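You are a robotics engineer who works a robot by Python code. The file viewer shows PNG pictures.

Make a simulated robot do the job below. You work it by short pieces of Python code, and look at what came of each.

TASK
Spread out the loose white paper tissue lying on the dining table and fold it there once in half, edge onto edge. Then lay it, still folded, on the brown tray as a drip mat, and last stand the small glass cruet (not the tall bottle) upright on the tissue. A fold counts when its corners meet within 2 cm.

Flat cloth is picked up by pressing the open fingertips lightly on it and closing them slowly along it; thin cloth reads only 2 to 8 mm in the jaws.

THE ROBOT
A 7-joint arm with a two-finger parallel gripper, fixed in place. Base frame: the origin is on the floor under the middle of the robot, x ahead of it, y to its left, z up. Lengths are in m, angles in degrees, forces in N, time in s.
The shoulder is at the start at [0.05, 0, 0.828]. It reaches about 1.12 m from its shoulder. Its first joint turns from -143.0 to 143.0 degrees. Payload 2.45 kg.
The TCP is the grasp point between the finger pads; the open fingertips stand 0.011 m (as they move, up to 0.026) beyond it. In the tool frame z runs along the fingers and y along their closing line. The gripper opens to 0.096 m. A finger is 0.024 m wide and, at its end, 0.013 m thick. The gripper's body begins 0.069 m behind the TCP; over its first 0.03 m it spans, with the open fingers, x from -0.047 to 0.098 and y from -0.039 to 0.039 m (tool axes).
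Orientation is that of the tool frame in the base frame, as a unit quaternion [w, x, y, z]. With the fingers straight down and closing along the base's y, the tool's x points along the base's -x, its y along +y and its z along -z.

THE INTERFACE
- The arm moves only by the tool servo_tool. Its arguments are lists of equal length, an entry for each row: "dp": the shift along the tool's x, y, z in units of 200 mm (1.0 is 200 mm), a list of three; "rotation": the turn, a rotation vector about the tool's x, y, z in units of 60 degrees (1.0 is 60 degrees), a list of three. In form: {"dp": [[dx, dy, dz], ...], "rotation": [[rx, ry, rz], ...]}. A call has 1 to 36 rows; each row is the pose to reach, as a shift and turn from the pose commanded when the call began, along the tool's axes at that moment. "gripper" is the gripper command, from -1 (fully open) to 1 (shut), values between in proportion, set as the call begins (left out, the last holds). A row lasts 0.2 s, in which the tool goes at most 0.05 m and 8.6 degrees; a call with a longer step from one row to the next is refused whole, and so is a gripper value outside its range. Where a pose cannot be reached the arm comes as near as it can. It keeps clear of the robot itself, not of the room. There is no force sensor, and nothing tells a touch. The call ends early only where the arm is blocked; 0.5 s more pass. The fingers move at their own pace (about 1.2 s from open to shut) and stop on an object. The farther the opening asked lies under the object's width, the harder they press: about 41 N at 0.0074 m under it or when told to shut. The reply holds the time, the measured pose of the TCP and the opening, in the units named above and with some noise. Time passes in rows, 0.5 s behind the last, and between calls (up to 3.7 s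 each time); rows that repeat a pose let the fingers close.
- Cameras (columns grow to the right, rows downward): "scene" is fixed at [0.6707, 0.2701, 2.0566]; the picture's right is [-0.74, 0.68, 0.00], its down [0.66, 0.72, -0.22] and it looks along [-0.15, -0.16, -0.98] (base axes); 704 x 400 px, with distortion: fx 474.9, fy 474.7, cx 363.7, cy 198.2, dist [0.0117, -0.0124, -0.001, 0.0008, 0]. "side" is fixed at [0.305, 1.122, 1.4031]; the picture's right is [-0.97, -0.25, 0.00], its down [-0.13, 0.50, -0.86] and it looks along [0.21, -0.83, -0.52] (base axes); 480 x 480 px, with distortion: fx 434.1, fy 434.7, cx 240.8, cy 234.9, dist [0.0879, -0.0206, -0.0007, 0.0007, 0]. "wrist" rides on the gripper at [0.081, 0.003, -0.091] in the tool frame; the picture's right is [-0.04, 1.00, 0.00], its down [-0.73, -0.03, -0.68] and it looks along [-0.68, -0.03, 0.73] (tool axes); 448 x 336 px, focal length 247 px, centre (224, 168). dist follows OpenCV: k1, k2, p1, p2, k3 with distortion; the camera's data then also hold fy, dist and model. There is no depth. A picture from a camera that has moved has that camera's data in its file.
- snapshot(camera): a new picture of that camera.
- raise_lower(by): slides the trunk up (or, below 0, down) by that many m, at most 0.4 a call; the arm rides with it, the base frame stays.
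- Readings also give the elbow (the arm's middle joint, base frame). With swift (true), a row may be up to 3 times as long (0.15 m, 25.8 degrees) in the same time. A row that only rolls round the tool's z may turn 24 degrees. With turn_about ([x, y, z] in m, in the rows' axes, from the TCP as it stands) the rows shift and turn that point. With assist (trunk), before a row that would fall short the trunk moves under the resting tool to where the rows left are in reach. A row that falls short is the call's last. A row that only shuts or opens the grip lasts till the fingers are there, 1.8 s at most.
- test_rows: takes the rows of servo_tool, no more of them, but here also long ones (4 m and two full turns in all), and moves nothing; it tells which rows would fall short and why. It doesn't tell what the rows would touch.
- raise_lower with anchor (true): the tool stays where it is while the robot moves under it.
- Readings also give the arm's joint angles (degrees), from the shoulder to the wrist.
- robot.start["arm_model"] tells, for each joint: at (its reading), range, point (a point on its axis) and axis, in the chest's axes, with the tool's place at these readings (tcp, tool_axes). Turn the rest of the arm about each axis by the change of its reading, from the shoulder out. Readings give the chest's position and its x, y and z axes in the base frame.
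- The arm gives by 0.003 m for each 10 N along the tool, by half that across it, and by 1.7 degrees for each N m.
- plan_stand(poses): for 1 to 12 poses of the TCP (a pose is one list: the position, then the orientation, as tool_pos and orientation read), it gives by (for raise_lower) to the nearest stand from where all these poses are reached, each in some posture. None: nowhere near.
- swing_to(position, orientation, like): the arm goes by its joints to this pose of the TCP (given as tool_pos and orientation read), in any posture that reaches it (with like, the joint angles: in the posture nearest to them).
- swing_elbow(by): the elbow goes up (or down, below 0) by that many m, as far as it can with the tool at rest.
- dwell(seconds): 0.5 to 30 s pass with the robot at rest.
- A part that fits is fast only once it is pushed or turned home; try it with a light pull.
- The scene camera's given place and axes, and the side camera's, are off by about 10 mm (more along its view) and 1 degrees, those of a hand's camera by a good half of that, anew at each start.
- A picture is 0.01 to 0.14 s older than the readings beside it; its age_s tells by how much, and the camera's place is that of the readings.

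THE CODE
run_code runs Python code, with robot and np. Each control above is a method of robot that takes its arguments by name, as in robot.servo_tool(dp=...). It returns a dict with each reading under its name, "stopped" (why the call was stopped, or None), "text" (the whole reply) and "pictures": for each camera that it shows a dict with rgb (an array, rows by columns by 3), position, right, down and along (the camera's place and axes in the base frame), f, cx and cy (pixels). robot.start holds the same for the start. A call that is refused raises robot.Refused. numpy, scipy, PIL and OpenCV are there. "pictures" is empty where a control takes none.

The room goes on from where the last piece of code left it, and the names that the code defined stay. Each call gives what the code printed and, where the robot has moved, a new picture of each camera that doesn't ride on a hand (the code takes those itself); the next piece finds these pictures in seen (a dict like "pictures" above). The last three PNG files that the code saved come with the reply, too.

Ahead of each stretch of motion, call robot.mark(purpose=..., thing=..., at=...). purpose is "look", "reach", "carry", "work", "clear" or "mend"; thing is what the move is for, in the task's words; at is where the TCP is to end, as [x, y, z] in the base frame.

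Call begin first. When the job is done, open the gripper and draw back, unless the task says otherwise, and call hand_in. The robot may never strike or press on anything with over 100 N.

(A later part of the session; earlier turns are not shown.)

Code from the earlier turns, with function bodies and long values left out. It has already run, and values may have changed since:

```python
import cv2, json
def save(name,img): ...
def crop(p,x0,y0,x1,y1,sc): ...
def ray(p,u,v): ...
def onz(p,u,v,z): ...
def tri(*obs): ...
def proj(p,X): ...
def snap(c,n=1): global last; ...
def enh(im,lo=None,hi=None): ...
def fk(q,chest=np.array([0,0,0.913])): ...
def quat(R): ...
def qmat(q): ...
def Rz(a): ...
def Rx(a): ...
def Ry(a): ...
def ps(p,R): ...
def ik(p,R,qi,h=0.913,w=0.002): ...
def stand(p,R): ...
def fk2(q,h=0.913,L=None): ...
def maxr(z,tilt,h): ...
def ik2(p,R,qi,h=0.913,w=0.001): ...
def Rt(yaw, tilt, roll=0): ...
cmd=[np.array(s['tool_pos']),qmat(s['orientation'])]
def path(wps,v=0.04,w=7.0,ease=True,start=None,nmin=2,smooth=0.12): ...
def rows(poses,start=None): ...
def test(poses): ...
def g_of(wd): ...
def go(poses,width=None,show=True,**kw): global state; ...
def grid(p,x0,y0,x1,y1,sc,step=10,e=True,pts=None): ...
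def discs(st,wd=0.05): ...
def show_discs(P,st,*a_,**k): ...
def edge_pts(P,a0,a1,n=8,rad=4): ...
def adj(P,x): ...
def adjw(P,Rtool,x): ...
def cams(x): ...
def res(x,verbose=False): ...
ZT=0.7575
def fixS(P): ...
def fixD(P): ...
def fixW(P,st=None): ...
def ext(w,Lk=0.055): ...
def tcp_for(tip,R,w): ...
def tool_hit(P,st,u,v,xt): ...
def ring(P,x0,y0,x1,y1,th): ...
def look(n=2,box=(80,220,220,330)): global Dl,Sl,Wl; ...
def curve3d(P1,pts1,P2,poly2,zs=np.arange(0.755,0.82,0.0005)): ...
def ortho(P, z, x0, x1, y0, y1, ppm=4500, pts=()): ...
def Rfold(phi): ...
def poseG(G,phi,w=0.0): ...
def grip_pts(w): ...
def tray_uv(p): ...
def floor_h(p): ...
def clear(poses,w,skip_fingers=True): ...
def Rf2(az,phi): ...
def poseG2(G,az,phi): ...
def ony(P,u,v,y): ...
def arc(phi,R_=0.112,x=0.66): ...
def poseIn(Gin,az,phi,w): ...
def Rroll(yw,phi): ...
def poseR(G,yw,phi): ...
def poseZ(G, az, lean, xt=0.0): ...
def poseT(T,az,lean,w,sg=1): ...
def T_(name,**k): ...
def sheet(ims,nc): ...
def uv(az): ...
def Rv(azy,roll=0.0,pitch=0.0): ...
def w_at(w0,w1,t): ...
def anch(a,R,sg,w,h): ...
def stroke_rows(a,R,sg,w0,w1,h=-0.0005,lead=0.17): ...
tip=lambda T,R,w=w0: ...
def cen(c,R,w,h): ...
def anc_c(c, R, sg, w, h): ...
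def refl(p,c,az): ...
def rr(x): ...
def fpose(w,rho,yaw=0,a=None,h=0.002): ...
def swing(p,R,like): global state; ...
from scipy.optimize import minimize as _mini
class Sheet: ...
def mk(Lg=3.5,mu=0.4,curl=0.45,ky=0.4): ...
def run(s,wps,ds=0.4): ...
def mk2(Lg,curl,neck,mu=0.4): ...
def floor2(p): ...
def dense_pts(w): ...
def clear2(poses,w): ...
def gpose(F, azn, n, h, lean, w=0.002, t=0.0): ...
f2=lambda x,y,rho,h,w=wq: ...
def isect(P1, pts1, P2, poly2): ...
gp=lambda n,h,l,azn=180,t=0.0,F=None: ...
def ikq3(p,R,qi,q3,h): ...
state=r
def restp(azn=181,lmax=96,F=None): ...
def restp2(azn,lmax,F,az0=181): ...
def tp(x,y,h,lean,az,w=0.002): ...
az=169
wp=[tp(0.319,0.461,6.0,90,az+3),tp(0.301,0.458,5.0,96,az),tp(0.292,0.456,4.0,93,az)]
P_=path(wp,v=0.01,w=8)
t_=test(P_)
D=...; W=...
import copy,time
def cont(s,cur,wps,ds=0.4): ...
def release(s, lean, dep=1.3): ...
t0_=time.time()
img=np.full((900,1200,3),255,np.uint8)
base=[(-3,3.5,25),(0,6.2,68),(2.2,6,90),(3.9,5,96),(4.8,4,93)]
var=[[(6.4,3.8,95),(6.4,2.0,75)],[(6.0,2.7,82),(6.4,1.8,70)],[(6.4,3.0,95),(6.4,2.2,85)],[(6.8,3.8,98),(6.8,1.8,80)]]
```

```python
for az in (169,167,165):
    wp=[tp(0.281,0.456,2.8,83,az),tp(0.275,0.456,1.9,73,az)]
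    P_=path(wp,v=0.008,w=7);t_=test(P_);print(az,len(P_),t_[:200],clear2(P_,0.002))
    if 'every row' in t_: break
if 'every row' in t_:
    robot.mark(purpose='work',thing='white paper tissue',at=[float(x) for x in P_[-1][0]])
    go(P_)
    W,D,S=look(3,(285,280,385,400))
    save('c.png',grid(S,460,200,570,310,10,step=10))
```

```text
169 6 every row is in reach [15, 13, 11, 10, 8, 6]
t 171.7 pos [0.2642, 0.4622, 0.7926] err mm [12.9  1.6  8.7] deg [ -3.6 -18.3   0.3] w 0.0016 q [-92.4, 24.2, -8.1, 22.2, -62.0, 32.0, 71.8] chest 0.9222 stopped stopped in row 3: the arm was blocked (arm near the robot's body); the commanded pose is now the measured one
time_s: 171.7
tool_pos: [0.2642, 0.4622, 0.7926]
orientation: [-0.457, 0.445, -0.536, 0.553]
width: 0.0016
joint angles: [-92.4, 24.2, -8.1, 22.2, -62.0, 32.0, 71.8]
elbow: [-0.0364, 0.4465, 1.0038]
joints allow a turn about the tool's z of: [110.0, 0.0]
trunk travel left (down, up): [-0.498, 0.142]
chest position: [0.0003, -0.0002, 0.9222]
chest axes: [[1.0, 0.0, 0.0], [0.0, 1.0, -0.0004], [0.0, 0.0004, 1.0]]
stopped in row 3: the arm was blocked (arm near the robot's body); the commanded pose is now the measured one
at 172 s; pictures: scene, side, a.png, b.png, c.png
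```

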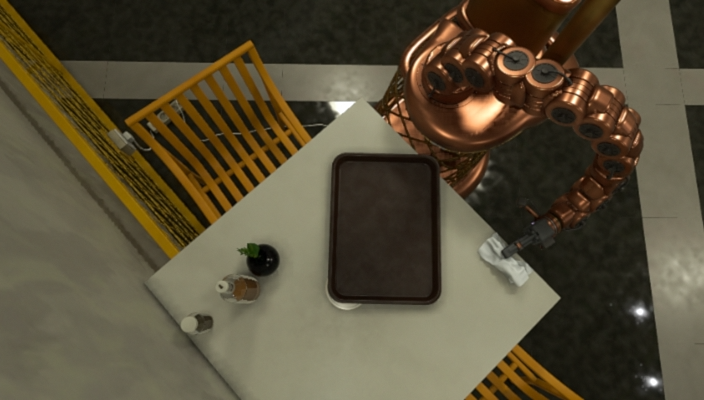

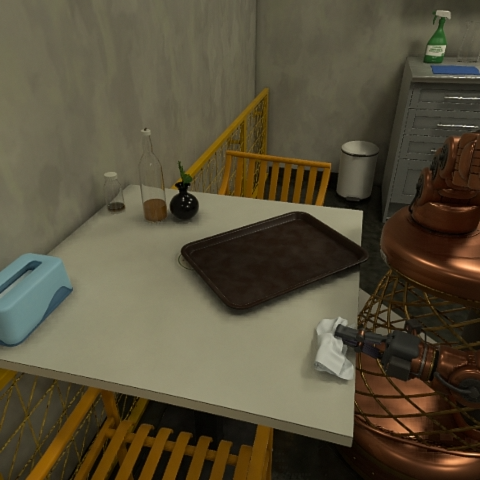

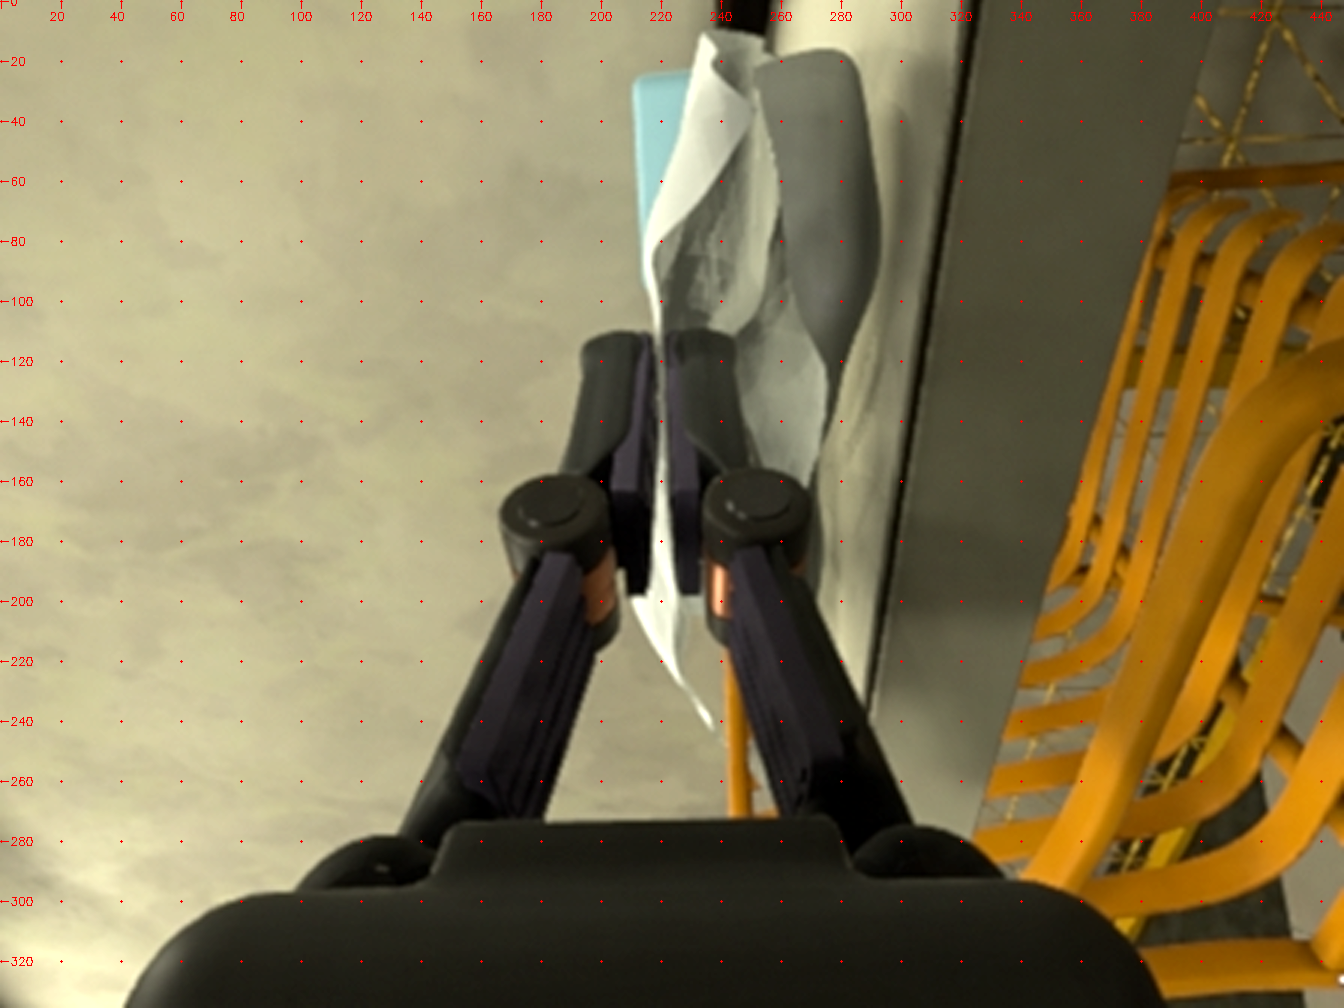

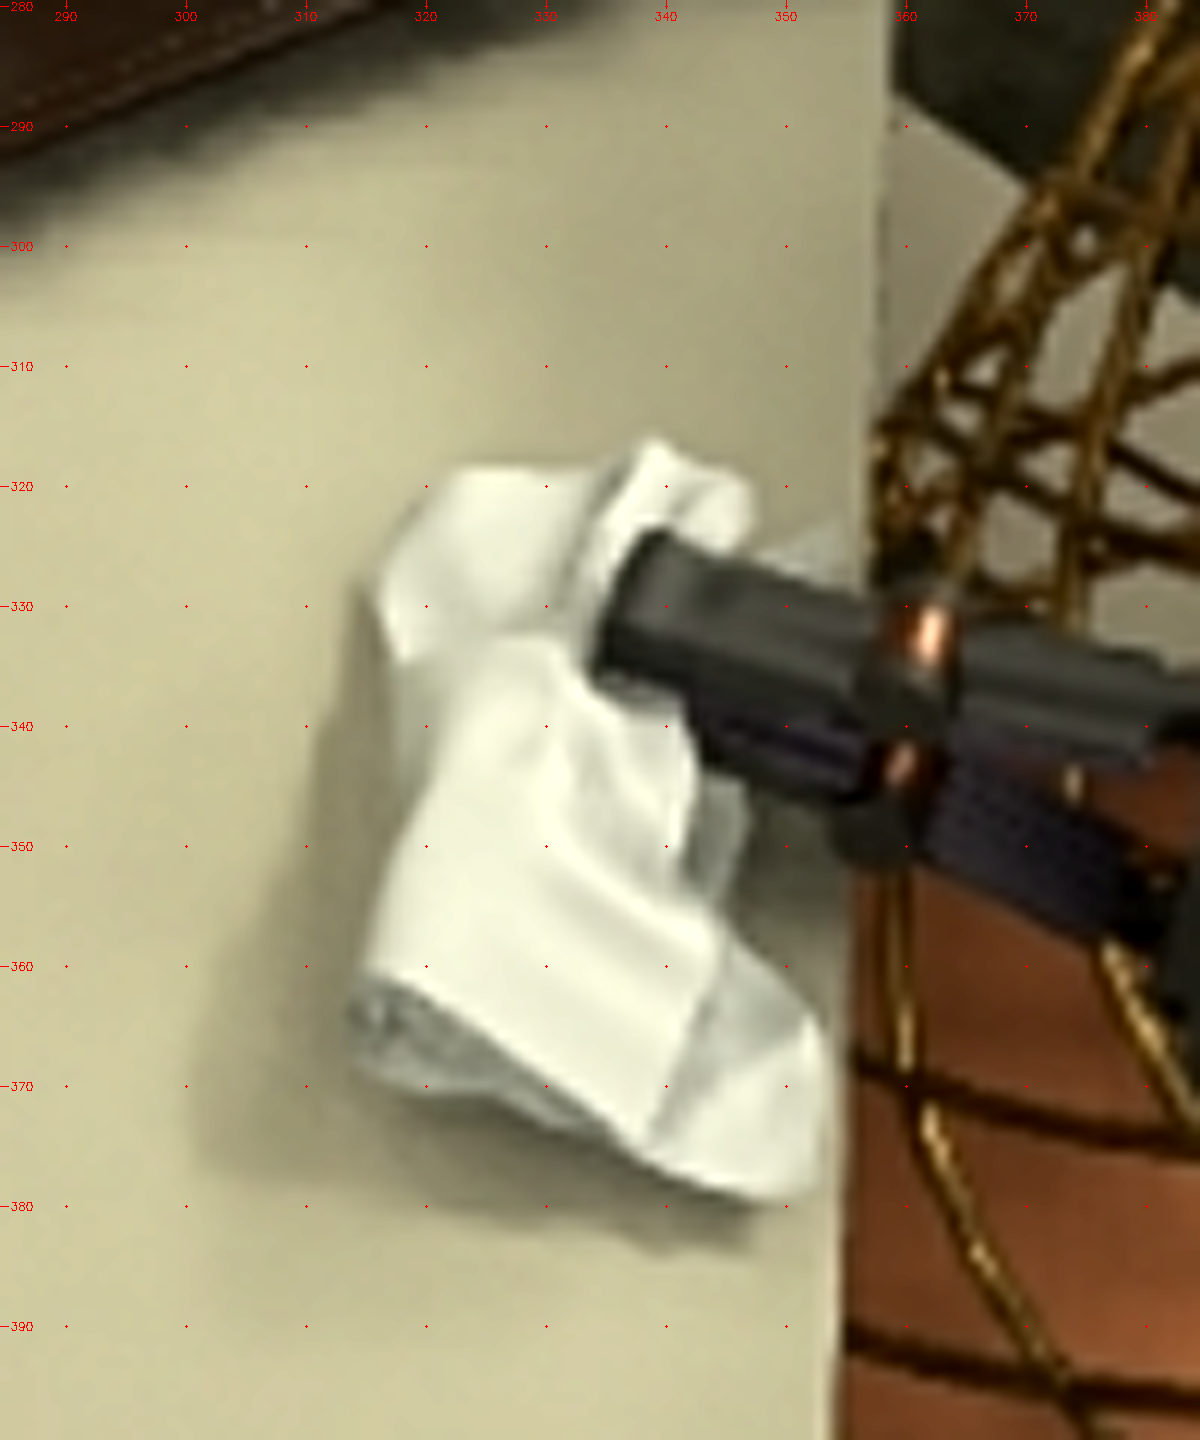

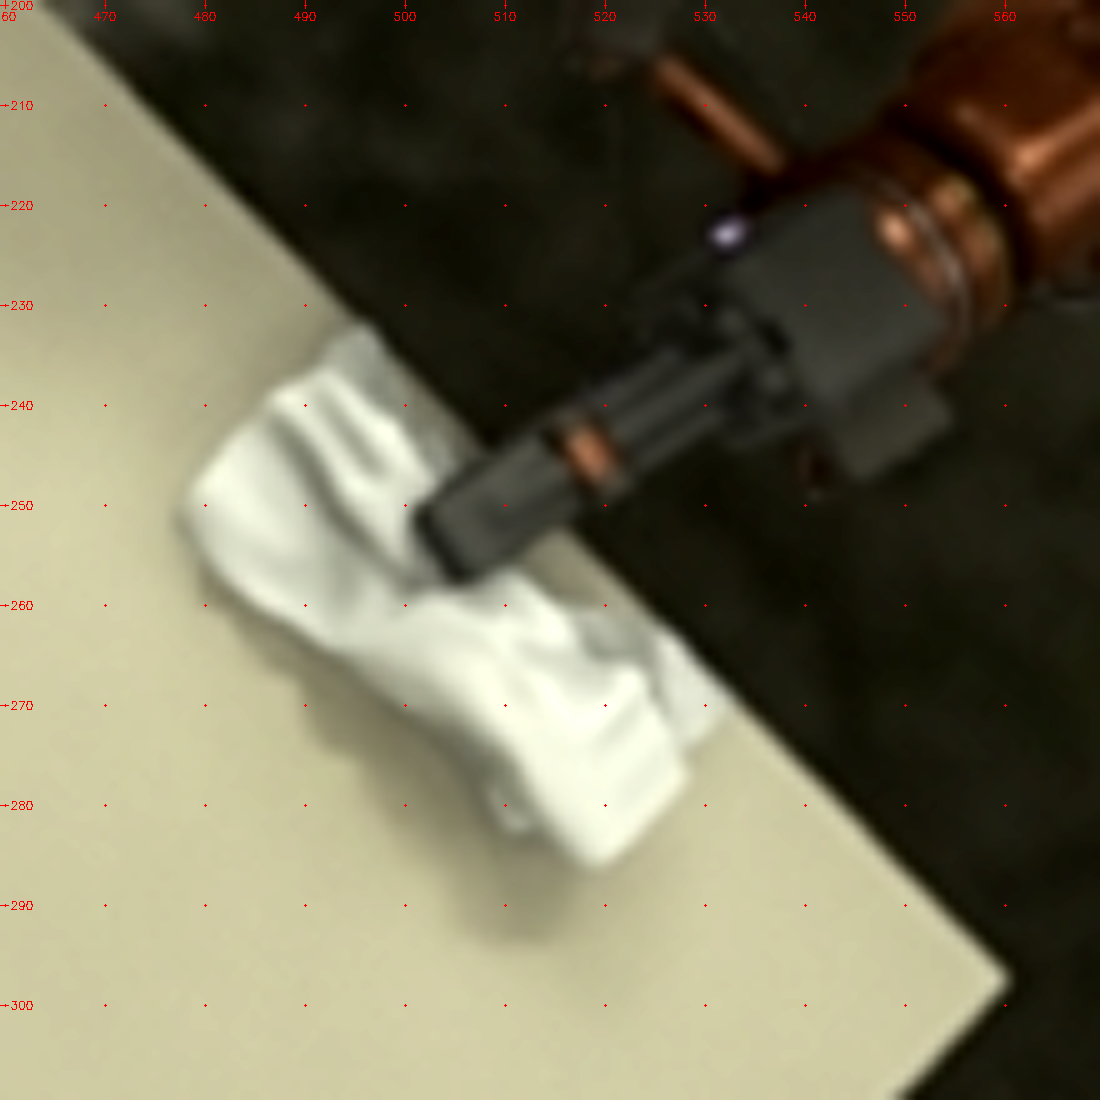

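```python
cmd[0],cmd[1]=np.array(state['tool_pos']),qmat(state['orientation'])
np.set_printoptions(suppress=True,linewidth=160)
for q in ([-86.4,15.9,-7.9,28.6,-72.2,20.4,69.2],state['joint angles']):
    p,R,pts,key=fk2(np.array(q),0.922);print(q,p.round(3));print(pts.round(3))
save('a.png',grid(S,400,0,680,220,4,step=20));save('b.png',grid(D,350,60,480,420,3,step=20))
```

```text
[-86.4, 15.9, -7.9, 28.6, -72.2, 20.4, 69.2] [0.315 0.463 0.826]
[[0.05  0.    0.922]
 [0.051 0.019 0.989]
 [0.054 0.056 1.048]
 [0.057 0.107 1.095]
 [0.05  0.159 1.141]
 [0.035 0.209 1.186]
 [0.022 0.276 1.201]
 [0.016 0.343 1.182]
 [0.018 0.393 1.134]
 [0.027 0.415 1.069]
 [0.035 0.434 1.011]
 [0.068 0.451 0.951]
 [0.119 0.46  0.906]
 [0.175 0.461 0.883]
 [0.315 0.463 0.826]]
[-92.4, 24.2, -8.1, 22.2, -62.0, 32.0, 71.8] [0.264 0.461 0.791]
[[ 0.05   0.     0.922]
 [ 0.049  0.029  0.985]
 [ 0.047  0.081  1.032]
 [ 0.044  0.147  1.053]
 [ 0.031  0.212  1.073]
 [ 0.009  0.275  1.093]
 [-0.012  0.341  1.087]
 [-0.028  0.401  1.054]
 [-0.037  0.445  1.001]
 [-0.039  0.467  0.935]
 [-0.04   0.487  0.877]
 [-0.005  0.5    0.818]
 [ 0.056  0.5    0.785]
 [ 0.115  0.489  0.786]
 [ 0.264  0.461  0.791]]
at 172 s; pictures: a.png, b.png
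```

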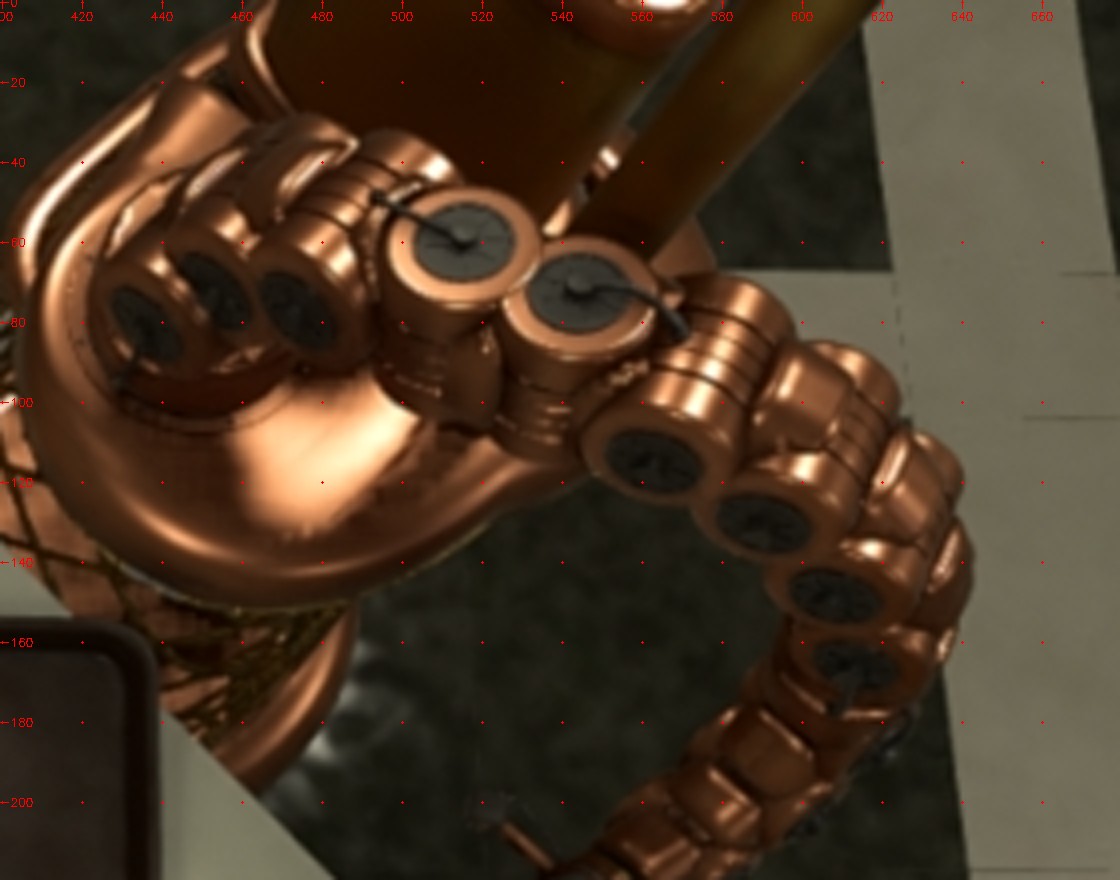

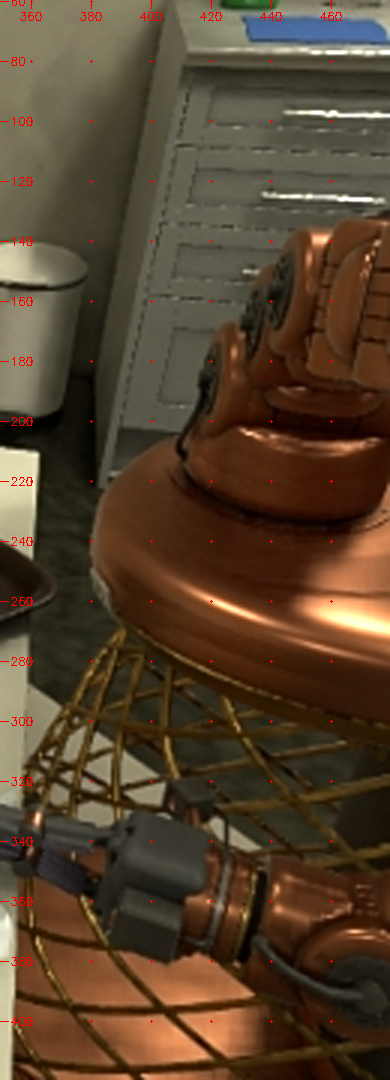

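```python
q0=np.array(state['joint angles'])
for nm,pose in (('now',(cmd[0],cmd[1])),('goal',tp(0.275,0.456,1.9,73,169)),('back',tp(0.25,0.46,2.2,65,169))):
    print(nm)
    for q3 in (-24,-20,-16,-12,-8,-4,0,4,8):
        q,e=ikq3(pose[0],pose[1],q0,q3,0.922);p,R,pts,key=fk2(q,0.922)
        print(q.round(0),round(e,4),'x',pts[1:9,0].round(3),'elb',pts[8].round(3))
for u,v in [(520,30),(545,55),(565,60),(600,15),(470,20)]:
    print(u,v,[onz(S,u,v,z).round(3) for z in (0.9,1.0,1.1,1.2)])
```

```text
now
[-76.  24. -24.  20. -46.  32.  66.] 0.0 x [ 0.057  0.07   0.087  0.074  0.035  0.    -0.026 -0.04 ] elb [-0.04   0.424  0.994]
[-80.  24. -20.  21. -50.  32.  67.] 0.0 x [ 0.055  0.064  0.075  0.062  0.027 -0.005 -0.028 -0.041] elb [-0.041  0.431  0.997]
[-84.  24. -16.  21. -54.  32.  69.] 0.0 x [ 0.053  0.058  0.064  0.052  0.02  -0.008 -0.029 -0.041] elb [-0.041  0.437  0.999]
[-88.  24. -12.  22. -58.  32.  70.] 0.0 x [ 0.051  0.052  0.054  0.041  0.014 -0.01  -0.029 -0.039] elb [-0.039  0.441  1.001]
[-92.  24.  -8.  22. -62.  32.  71.] 0.0 x [ 0.049  0.047  0.044  0.031  0.009 -0.011 -0.028 -0.037] elb [-0.037  0.445  1.003]
[-96.  24.  -4.  22. -66.  32.  72.] 0.0 x [ 0.047  0.041  0.034  0.022  0.005 -0.012 -0.025 -0.034] elb [-0.034  0.448  1.004]
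[-100.   24.    0.   22.  -71.   33.   73.] 0.0 x [ 0.045  0.036  0.024  0.012  0.001 -0.012 -0.023 -0.031] elb [-0.031  0.449  1.005]
[-104.   24.    4.   22.  -75.   33.   73.] 0.0 x [ 0.043  0.031  0.014  0.003 -0.003 -0.011 -0.02  -0.027] elb [-0.027  0.449  1.006]
[-108.   24.    8.   22.  -79.   33.   73.] 0.0 x [ 0.041  0.025  0.005 -0.006 -0.007 -0.011 -0.017 -0.023] elb [-0.023  0.447  1.006]
goal
[-78.  20. -24.  22. -34.  25.  58.] 0.0 x [ 0.055  0.065  0.078  0.062  0.02  -0.016 -0.04  -0.05 ] elb [-0.05   0.406  1.058]
[-81.  20. -20.  23. -40.  25.  61.] 0.0 x [ 0.054  0.06   0.069  0.054  0.017 -0.016 -0.038 -0.047] elb [-0.047  0.414  1.062]
[-85.  20. -16.  23. -45.  25.  63.] 0.0 x [ 0.052  0.056  0.061  0.047  0.014 -0.014 -0.035 -0.043] elb [-0.043  0.42   1.066]
[-89.  20. -12.  24. -50.  26.  65.] 0.0 x [ 0.051  0.052  0.053  0.04   0.013 -0.012 -0.03  -0.038] elb [-0.038  0.425  1.069]
[-92.  20.  -8.  24. -55.  26.  66.] 0.0 x [ 0.049  0.047  0.045  0.033  0.011 -0.009 -0.024 -0.032] elb [-0.032  0.428  1.072]
[-96.  20.  -4.  24. -60.  27.  68.] 0.0 x [ 0.048  0.043  0.037  0.026  0.011 -0.005 -0.017 -0.025] elb [-0.025  0.431  1.075]
[-99.  20.   0.  24. -65.  27.  69.] 0.0 x [ 0.046  0.039  0.03   0.02   0.011 -0.    -0.01  -0.018] elb [-0.018  0.432  1.076]
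[-102.   20.    4.   24.  -70.   28.   69.] 0.0 x [ 0.045  0.035  0.022  0.014  0.011  0.005 -0.003 -0.011] elb [-0.011  0.432  1.077]
[-106.   20.    8.   24.  -75.   29.   70.] 0.0 x [ 0.044  0.031  0.015  0.008  0.011  0.01   0.005 -0.003] elb [-0.003  0.431  1.078]
back
[-79.  18. -24.  23. -27.  23.  52.] 0.0 x [ 0.054  0.062  0.073  0.055  0.011 -0.026 -0.051 -0.06 ] elb [-0.06   0.394  1.09 ]
[-83.  18. -20.  23. -33.  23.  55.] 0.0 x [ 0.053  0.058  0.065  0.048  0.009 -0.025 -0.048 -0.056] elb [-0.056  0.401  1.095]
[-86.  18. -16.  24. -38.  23.  57.] 0.0 x [ 0.051  0.054  0.058  0.042  0.008 -0.022 -0.043 -0.051] elb [-0.051  0.407  1.1  ]
[-90.  19. -12.  24. -44.  24.  60.] 0.0 x [ 0.05   0.05   0.05   0.036  0.008 -0.018 -0.036 -0.045] elb [-0.045  0.412  1.104]
[-93.  19.  -8.  24. -50.  24.  62.] 0.0 x [ 0.049  0.046  0.043  0.031  0.008 -0.013 -0.029 -0.038] elb [-0.038  0.416  1.107]
[-96.  19.  -4.  24. -55.  25.  63.] 0.0 x [ 0.048  0.043  0.036  0.025  0.009 -0.007 -0.021 -0.03 ] elb [-0.03   0.419  1.11 ]
[-100.   19.    0.   24.  -61.   25.   65.] 0.0 x [ 0.046  0.039  0.03   0.02   0.01  -0.001 -0.012 -0.021] elb [-0.021  0.421  1.111]
[-103.   18.    4.   24.  -66.   26.   66.] 0.0 x [ 0.045  0.036  0.023  0.015  0.012  0.005 -0.003 -0.013] elb [-0.013  0.421  1.112]
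[-106.   18.    8.   24.  -71.   27.   66.] 0.0 x [ 0.044  0.032  0.017  0.01   0.014  0.012  0.006 -0.004] elb [-0.004  0.42   1.112]
520 30 [array([-0.164,  0.047,  0.9  ]), array([-0.093,  0.068,  1.   ]), array([-0.022,  0.088,  1.1  ]), array([0.05 , 0.109, 1.2  ])]
545 55 [array([-0.159,  0.145,  0.9  ]), array([-0.088,  0.158,  1.   ]), array([-0.017,  0.17 ,  1.1  ]), array([0.053, 0.182, 1.2  ])]
565 60 [array([-0.188,  0.192,  0.9  ]), array([-0.115,  0.2  ,  1.   ]), array([-0.042,  0.209,  1.1  ]), array([0.032, 0.217, 1.2  ])]
600 15 [array([-0.363,  0.166,  0.9  ]), array([-0.275,  0.177,  1.   ]), array([-0.186,  0.187,  1.1  ]), array([-0.098,  0.197,  1.2  ])]
470 20 [array([-0.084, -0.067,  0.9  ]), array([-0.02 , -0.037,  1.   ]), array([ 0.045, -0.007,  1.1  ]), array([0.109, 0.023, 1.2  ])]
at 172 s; pictures: none, as the robot has not moved
```

```python
robot.mark(purpose='mend',thing='white paper tissue',at=[float(x) for x in cmd[0]])
r=robot.swing_elbow(by=-0.007);state=r;print(r['text'])
for az in (169,173,177):
    wp=[tp(0.281,0.456,2.7,83,az),tp(0.275,0.456,1.9,73,az)]
    P_=path(wp,v=0.008,w=7);t_=test(P_);print(az,len(P_),t_[:200],clear2(P_,0.002))
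```

```text
time_s: 172.7
tool_pos: [0.2637, 0.4623, 0.7926]
orientation: [-0.458, 0.444, -0.536, 0.553]
width: 0.0016
joint angles: [-87.4, 24.2, -13.1, 21.9, -56.8, 31.9, 70.4]
elbow: [-0.0423, 0.4411, 0.9993]
trunk travel left (down, up): [-0.498, 0.142]
chest position: [-0.0, -0.0002, 0.9222]
chest axes: [[1.0, 0.0004, 0.0002], [-0.0004, 1.0, -0.0003], [-0.0002, 0.0003, 1.0]]
169 5 every row is in reach [12, 10, 10, 7, 6]
173 5 would fall short: row 4, 5 (row 4: the arm would meet the robot's body; short by 0.005 m and 7.0 degrees; the last pose is in reach with the trunk moved by 0.05 m; with assist the robot looks for a pl [12, 11, 11, 8, 6]
177 6 would fall short: row 4, 5, 6 (row 4: the arm would meet the robot's body; short by 0.006 m and 7.0 degrees; the last pose is in reach with the trunk moved by 0.05 m; with assist the robot looks for a [12, 11, 14, 10, 7, 6]
at 173 s; pictures: scene, side
```

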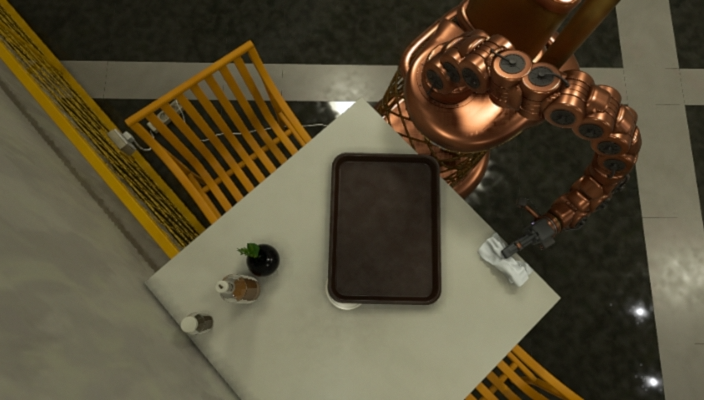

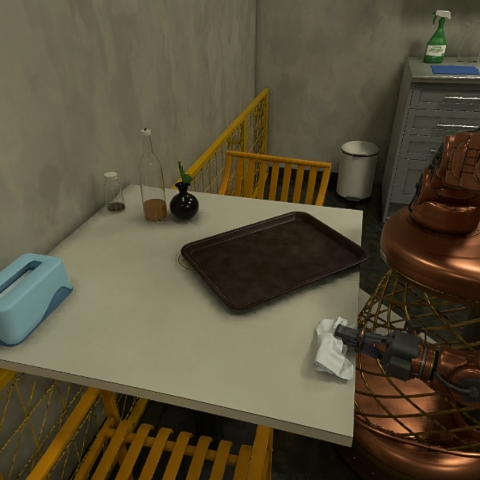

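```python
q0=np.array(state['joint angles'])
for h in (0.922,0.98,1.01,1.04):
    for nm,pose in (('now',(cmd[0],cmd[1])),('goal',tp(0.275,0.456,1.9,73,172)),('back',tp(0.25,0.46,2.2,60,172)),('vert',tp(0.3,0.47,3,0,180))):
        q,e=ikq3(pose[0],pose[1],q0,-13,h);p,R,pts,key=fk2(q,h)
        print(h,nm,q.round(0),round(e,4),'L4',(pts[4]-[0,0,h]).round(3),'L5',(pts[5]-[0,0,h]).round(3))
```

```text
0.922 now [-87.  24. -13.  22. -57.  32.  70.] 0.0 L4 [0.044 0.212 0.151] L5 [0.016 0.273 0.17 ]
0.922 goal [-89.  20. -13.  25. -51.  24.  66.] 0.0 L4 [0.037 0.187 0.188] L5 [0.008 0.242 0.219]
0.922 back [-89.  17. -13.  25. -43.  21.  57.] 0.0 L4 [0.038 0.167 0.21 ] L5 [0.008 0.216 0.25 ]
0.922 vert [-50.  13. -13.  22.  26.  18. -39.] 0.0 L4 [0.12  0.109 0.24 ] L5 [0.121 0.158 0.289]
0.98 now [-86.  27. -13.  20. -59.  33.  73.] 0.0 L4 [0.051 0.225 0.123] L5 [0.025 0.289 0.132]
0.98 goal [-88.  23. -13.  23. -53.  25.  71.] 0.0 L4 [0.042 0.205 0.163] L5 [0.014 0.264 0.186]
0.98 back [-88.  20. -13.  25. -46.  20.  64.] 0.0 L4 [0.04  0.186 0.189] L5 [0.012 0.241 0.221]
0.98 vert [-51.  14. -13.  23.  27.  15. -40.] 0.0 L4 [0.13  0.123 0.228] L5 [0.134 0.175 0.273]
1.01 now [-85.  29. -13.  19. -60.  33.  74.] 0.0 L4 [0.055 0.23  0.107] L5 [0.031 0.295 0.111]
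1.01 goal [-87.  24. -13.  23. -54.  25.  73.] 0.0 L4 [0.045 0.213 0.149] L5 [0.018 0.274 0.168]
1.01 back [-88.  21. -13.  24. -47.  20.  66.] 0.0 L4 [0.043 0.196 0.177] L5 [0.015 0.253 0.205]
1.01 vert [-51.  16. -13.  23.  27.  14. -41.] 0.0 L4 [0.136 0.13  0.221] L5 [0.141 0.185 0.263]
1.04 now [-84.  31. -13.  18. -62.  34.  74.] 0.0 L4 [0.06  0.234 0.09 ] L5 [0.037 0.299 0.088]
1.04 goal [-86.  26. -13.  22. -56.  25.  75.] 0.0 L4 [0.049 0.22  0.135] L5 [0.023 0.283 0.148]
1.04 back [-87.  23. -13.  24. -49.  20.  69.] 0.0 L4 [0.045 0.205 0.164] L5 [0.018 0.264 0.187]
1.04 vert [-51.  17. -13.  23.  27.  12. -41.] 0.0 L4 [0.142 0.138 0.212] L5 [0.148 0.194 0.252]
at 173 s; pictures: none, as the robot has not moved
```

```python
r=robot.raise_lower(by=0.10,anchor=True);state=r;print(r['text'])
print(np.array(r['tool_pos'])-cmd[0])
for az in (169,173,177,181):
    wp=[tp(0.281,0.456,2.7,83,az),tp(0.275,0.456,1.9,73,az),tp(0.25,0.46,2.2,60,az)]
    P_=path(wp,v=0.008,w=7);t_=test(P_);print(az,len(P_),t_[:200])
W,D,S=look(3,(285,280,385,400))
```

```text
time_s: 175.4
tool_pos: [0.2646, 0.4618, 0.7925]
orientation: [-0.457, 0.445, -0.536, 0.553]
width: 0.0016
joint angles: [-83.8, 29.7, -13.3, 18.3, -60.4, 33.4, 74.4]
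elbow: [-0.0216, 0.4496, 1.0082]
trunk travel left (down, up): [-0.598, 0.042]
chest position: [0.0005, -0.0003, 1.0266]
chest axes: [[1.0, 0.0, 0.0], [0.0, 1.0, -0.0003], [0.0, 0.0003, 1.0]]
[ 0.0004 -0.0004 -0.0001]
169 8 every row is in reach
173 8 every row is in reach
177 9 every row is in reach
181 9 would fall short: row 8, 9 (row 8: the arm would meet the robot's body; short by 0.007 m and 3.0 degrees; the last pose is in reach with the trunk moved by -0.2 m; with assist the robot looks for a pl
at 176 s; pictures: scene, side, a.png, b.png
```

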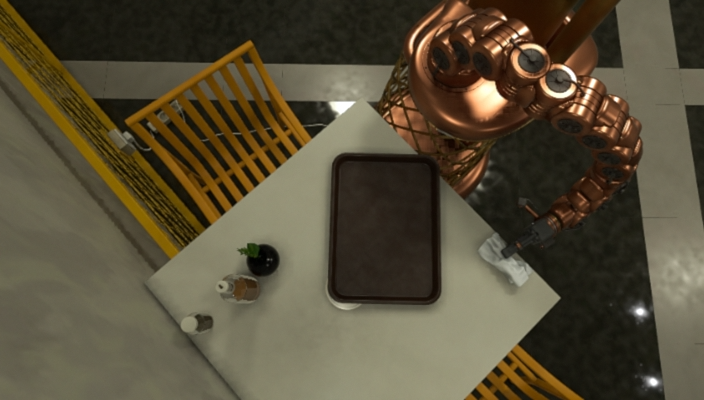

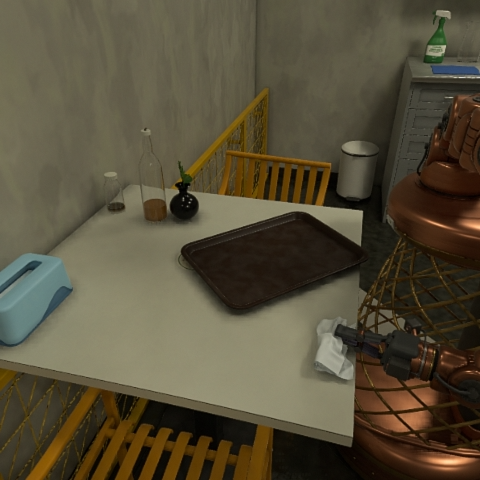

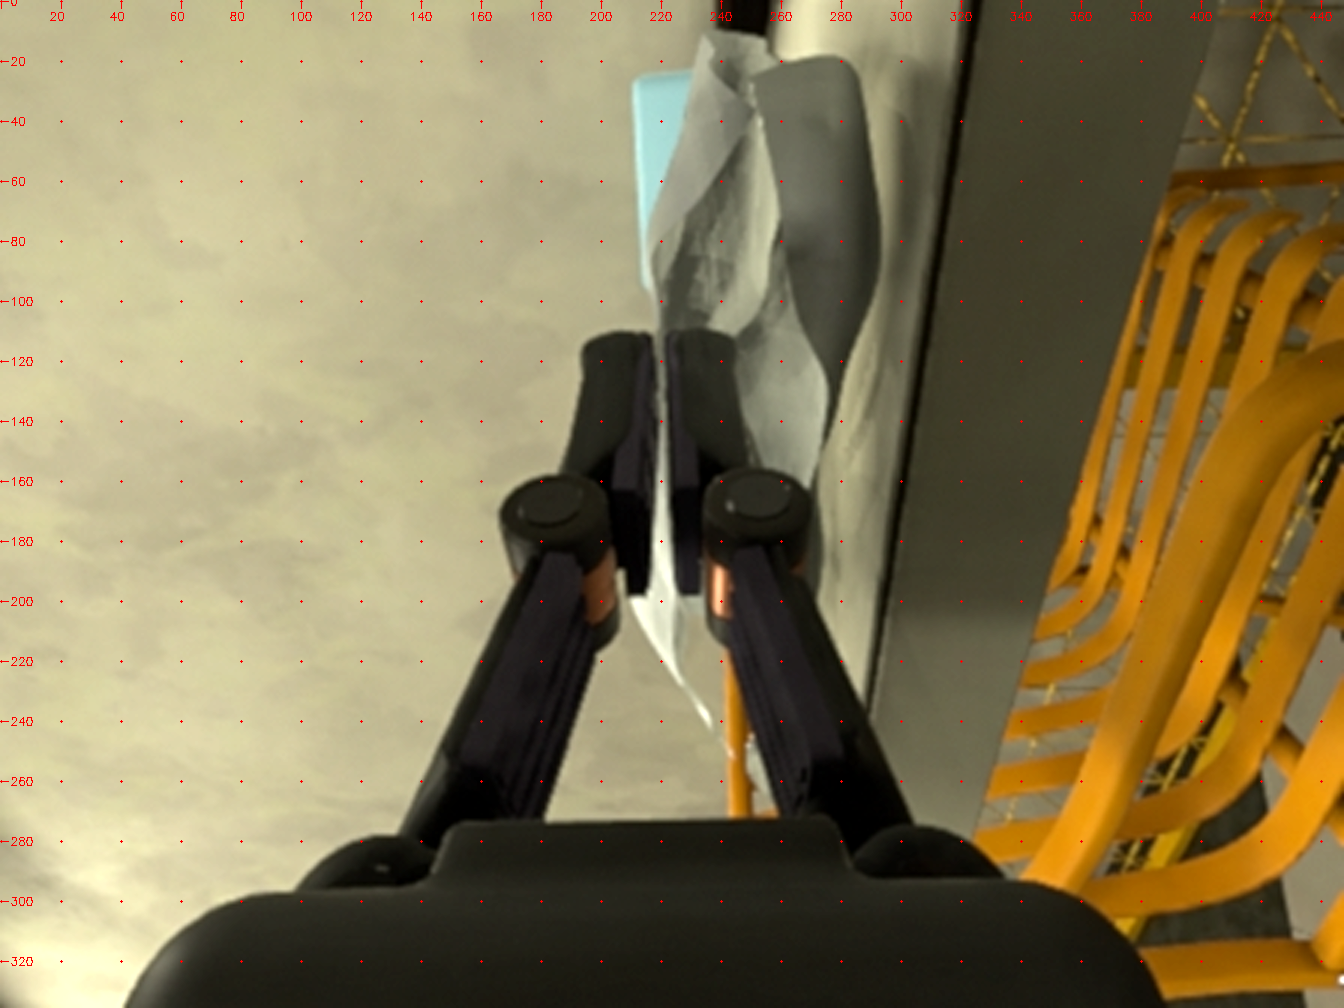

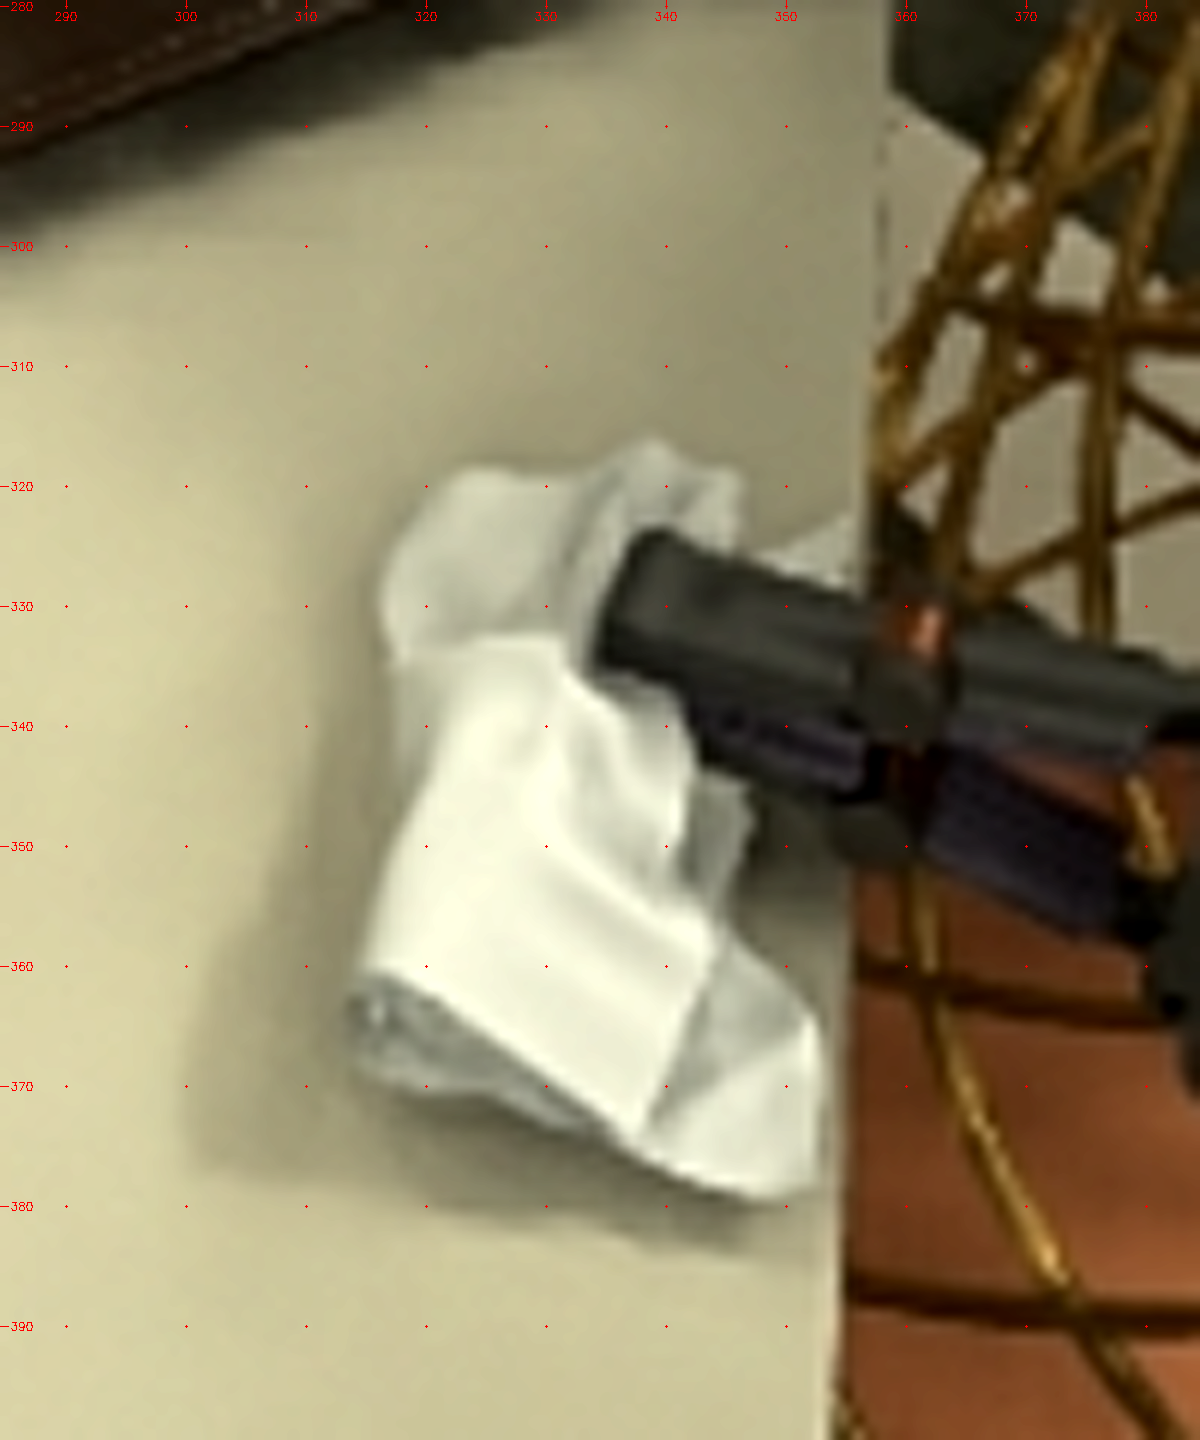

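```python
az=172
wp=[tp(0.281,0.456,2.7,83,az),tp(0.275,0.456,1.9,73,az)]
P_=path(wp,v=0.007,w=6);t_=test(P_);print(az,len(P_),t_[:200],clear2(P_,0.002))
if 'every row' in t_:
    robot.mark(purpose='work',thing='white paper tissue',at=[float(x) for x in P_[-1][0]])
    go(P_)
    W,D,S=look(3,(285,280,385,400))
    save('c.png',grid(S,460,200,570,310,10,step=10))
```

```text
172 6 every row is in reach [12, 11, 13, 9, 7, 6]
t 177.1 pos [0.2512, 0.4571, 0.7833] err mm [ 0.1 -2.3 -0.6] deg [-0.  -0.4 -0.1] w 0.0016 q [-85.9, 25.2, -13.8, 22.3, -54.3, 25.1, 74.5] chest 1.0266 stopped None
at 178 s; pictures: scene, side, a.png, b.png, c.png
```

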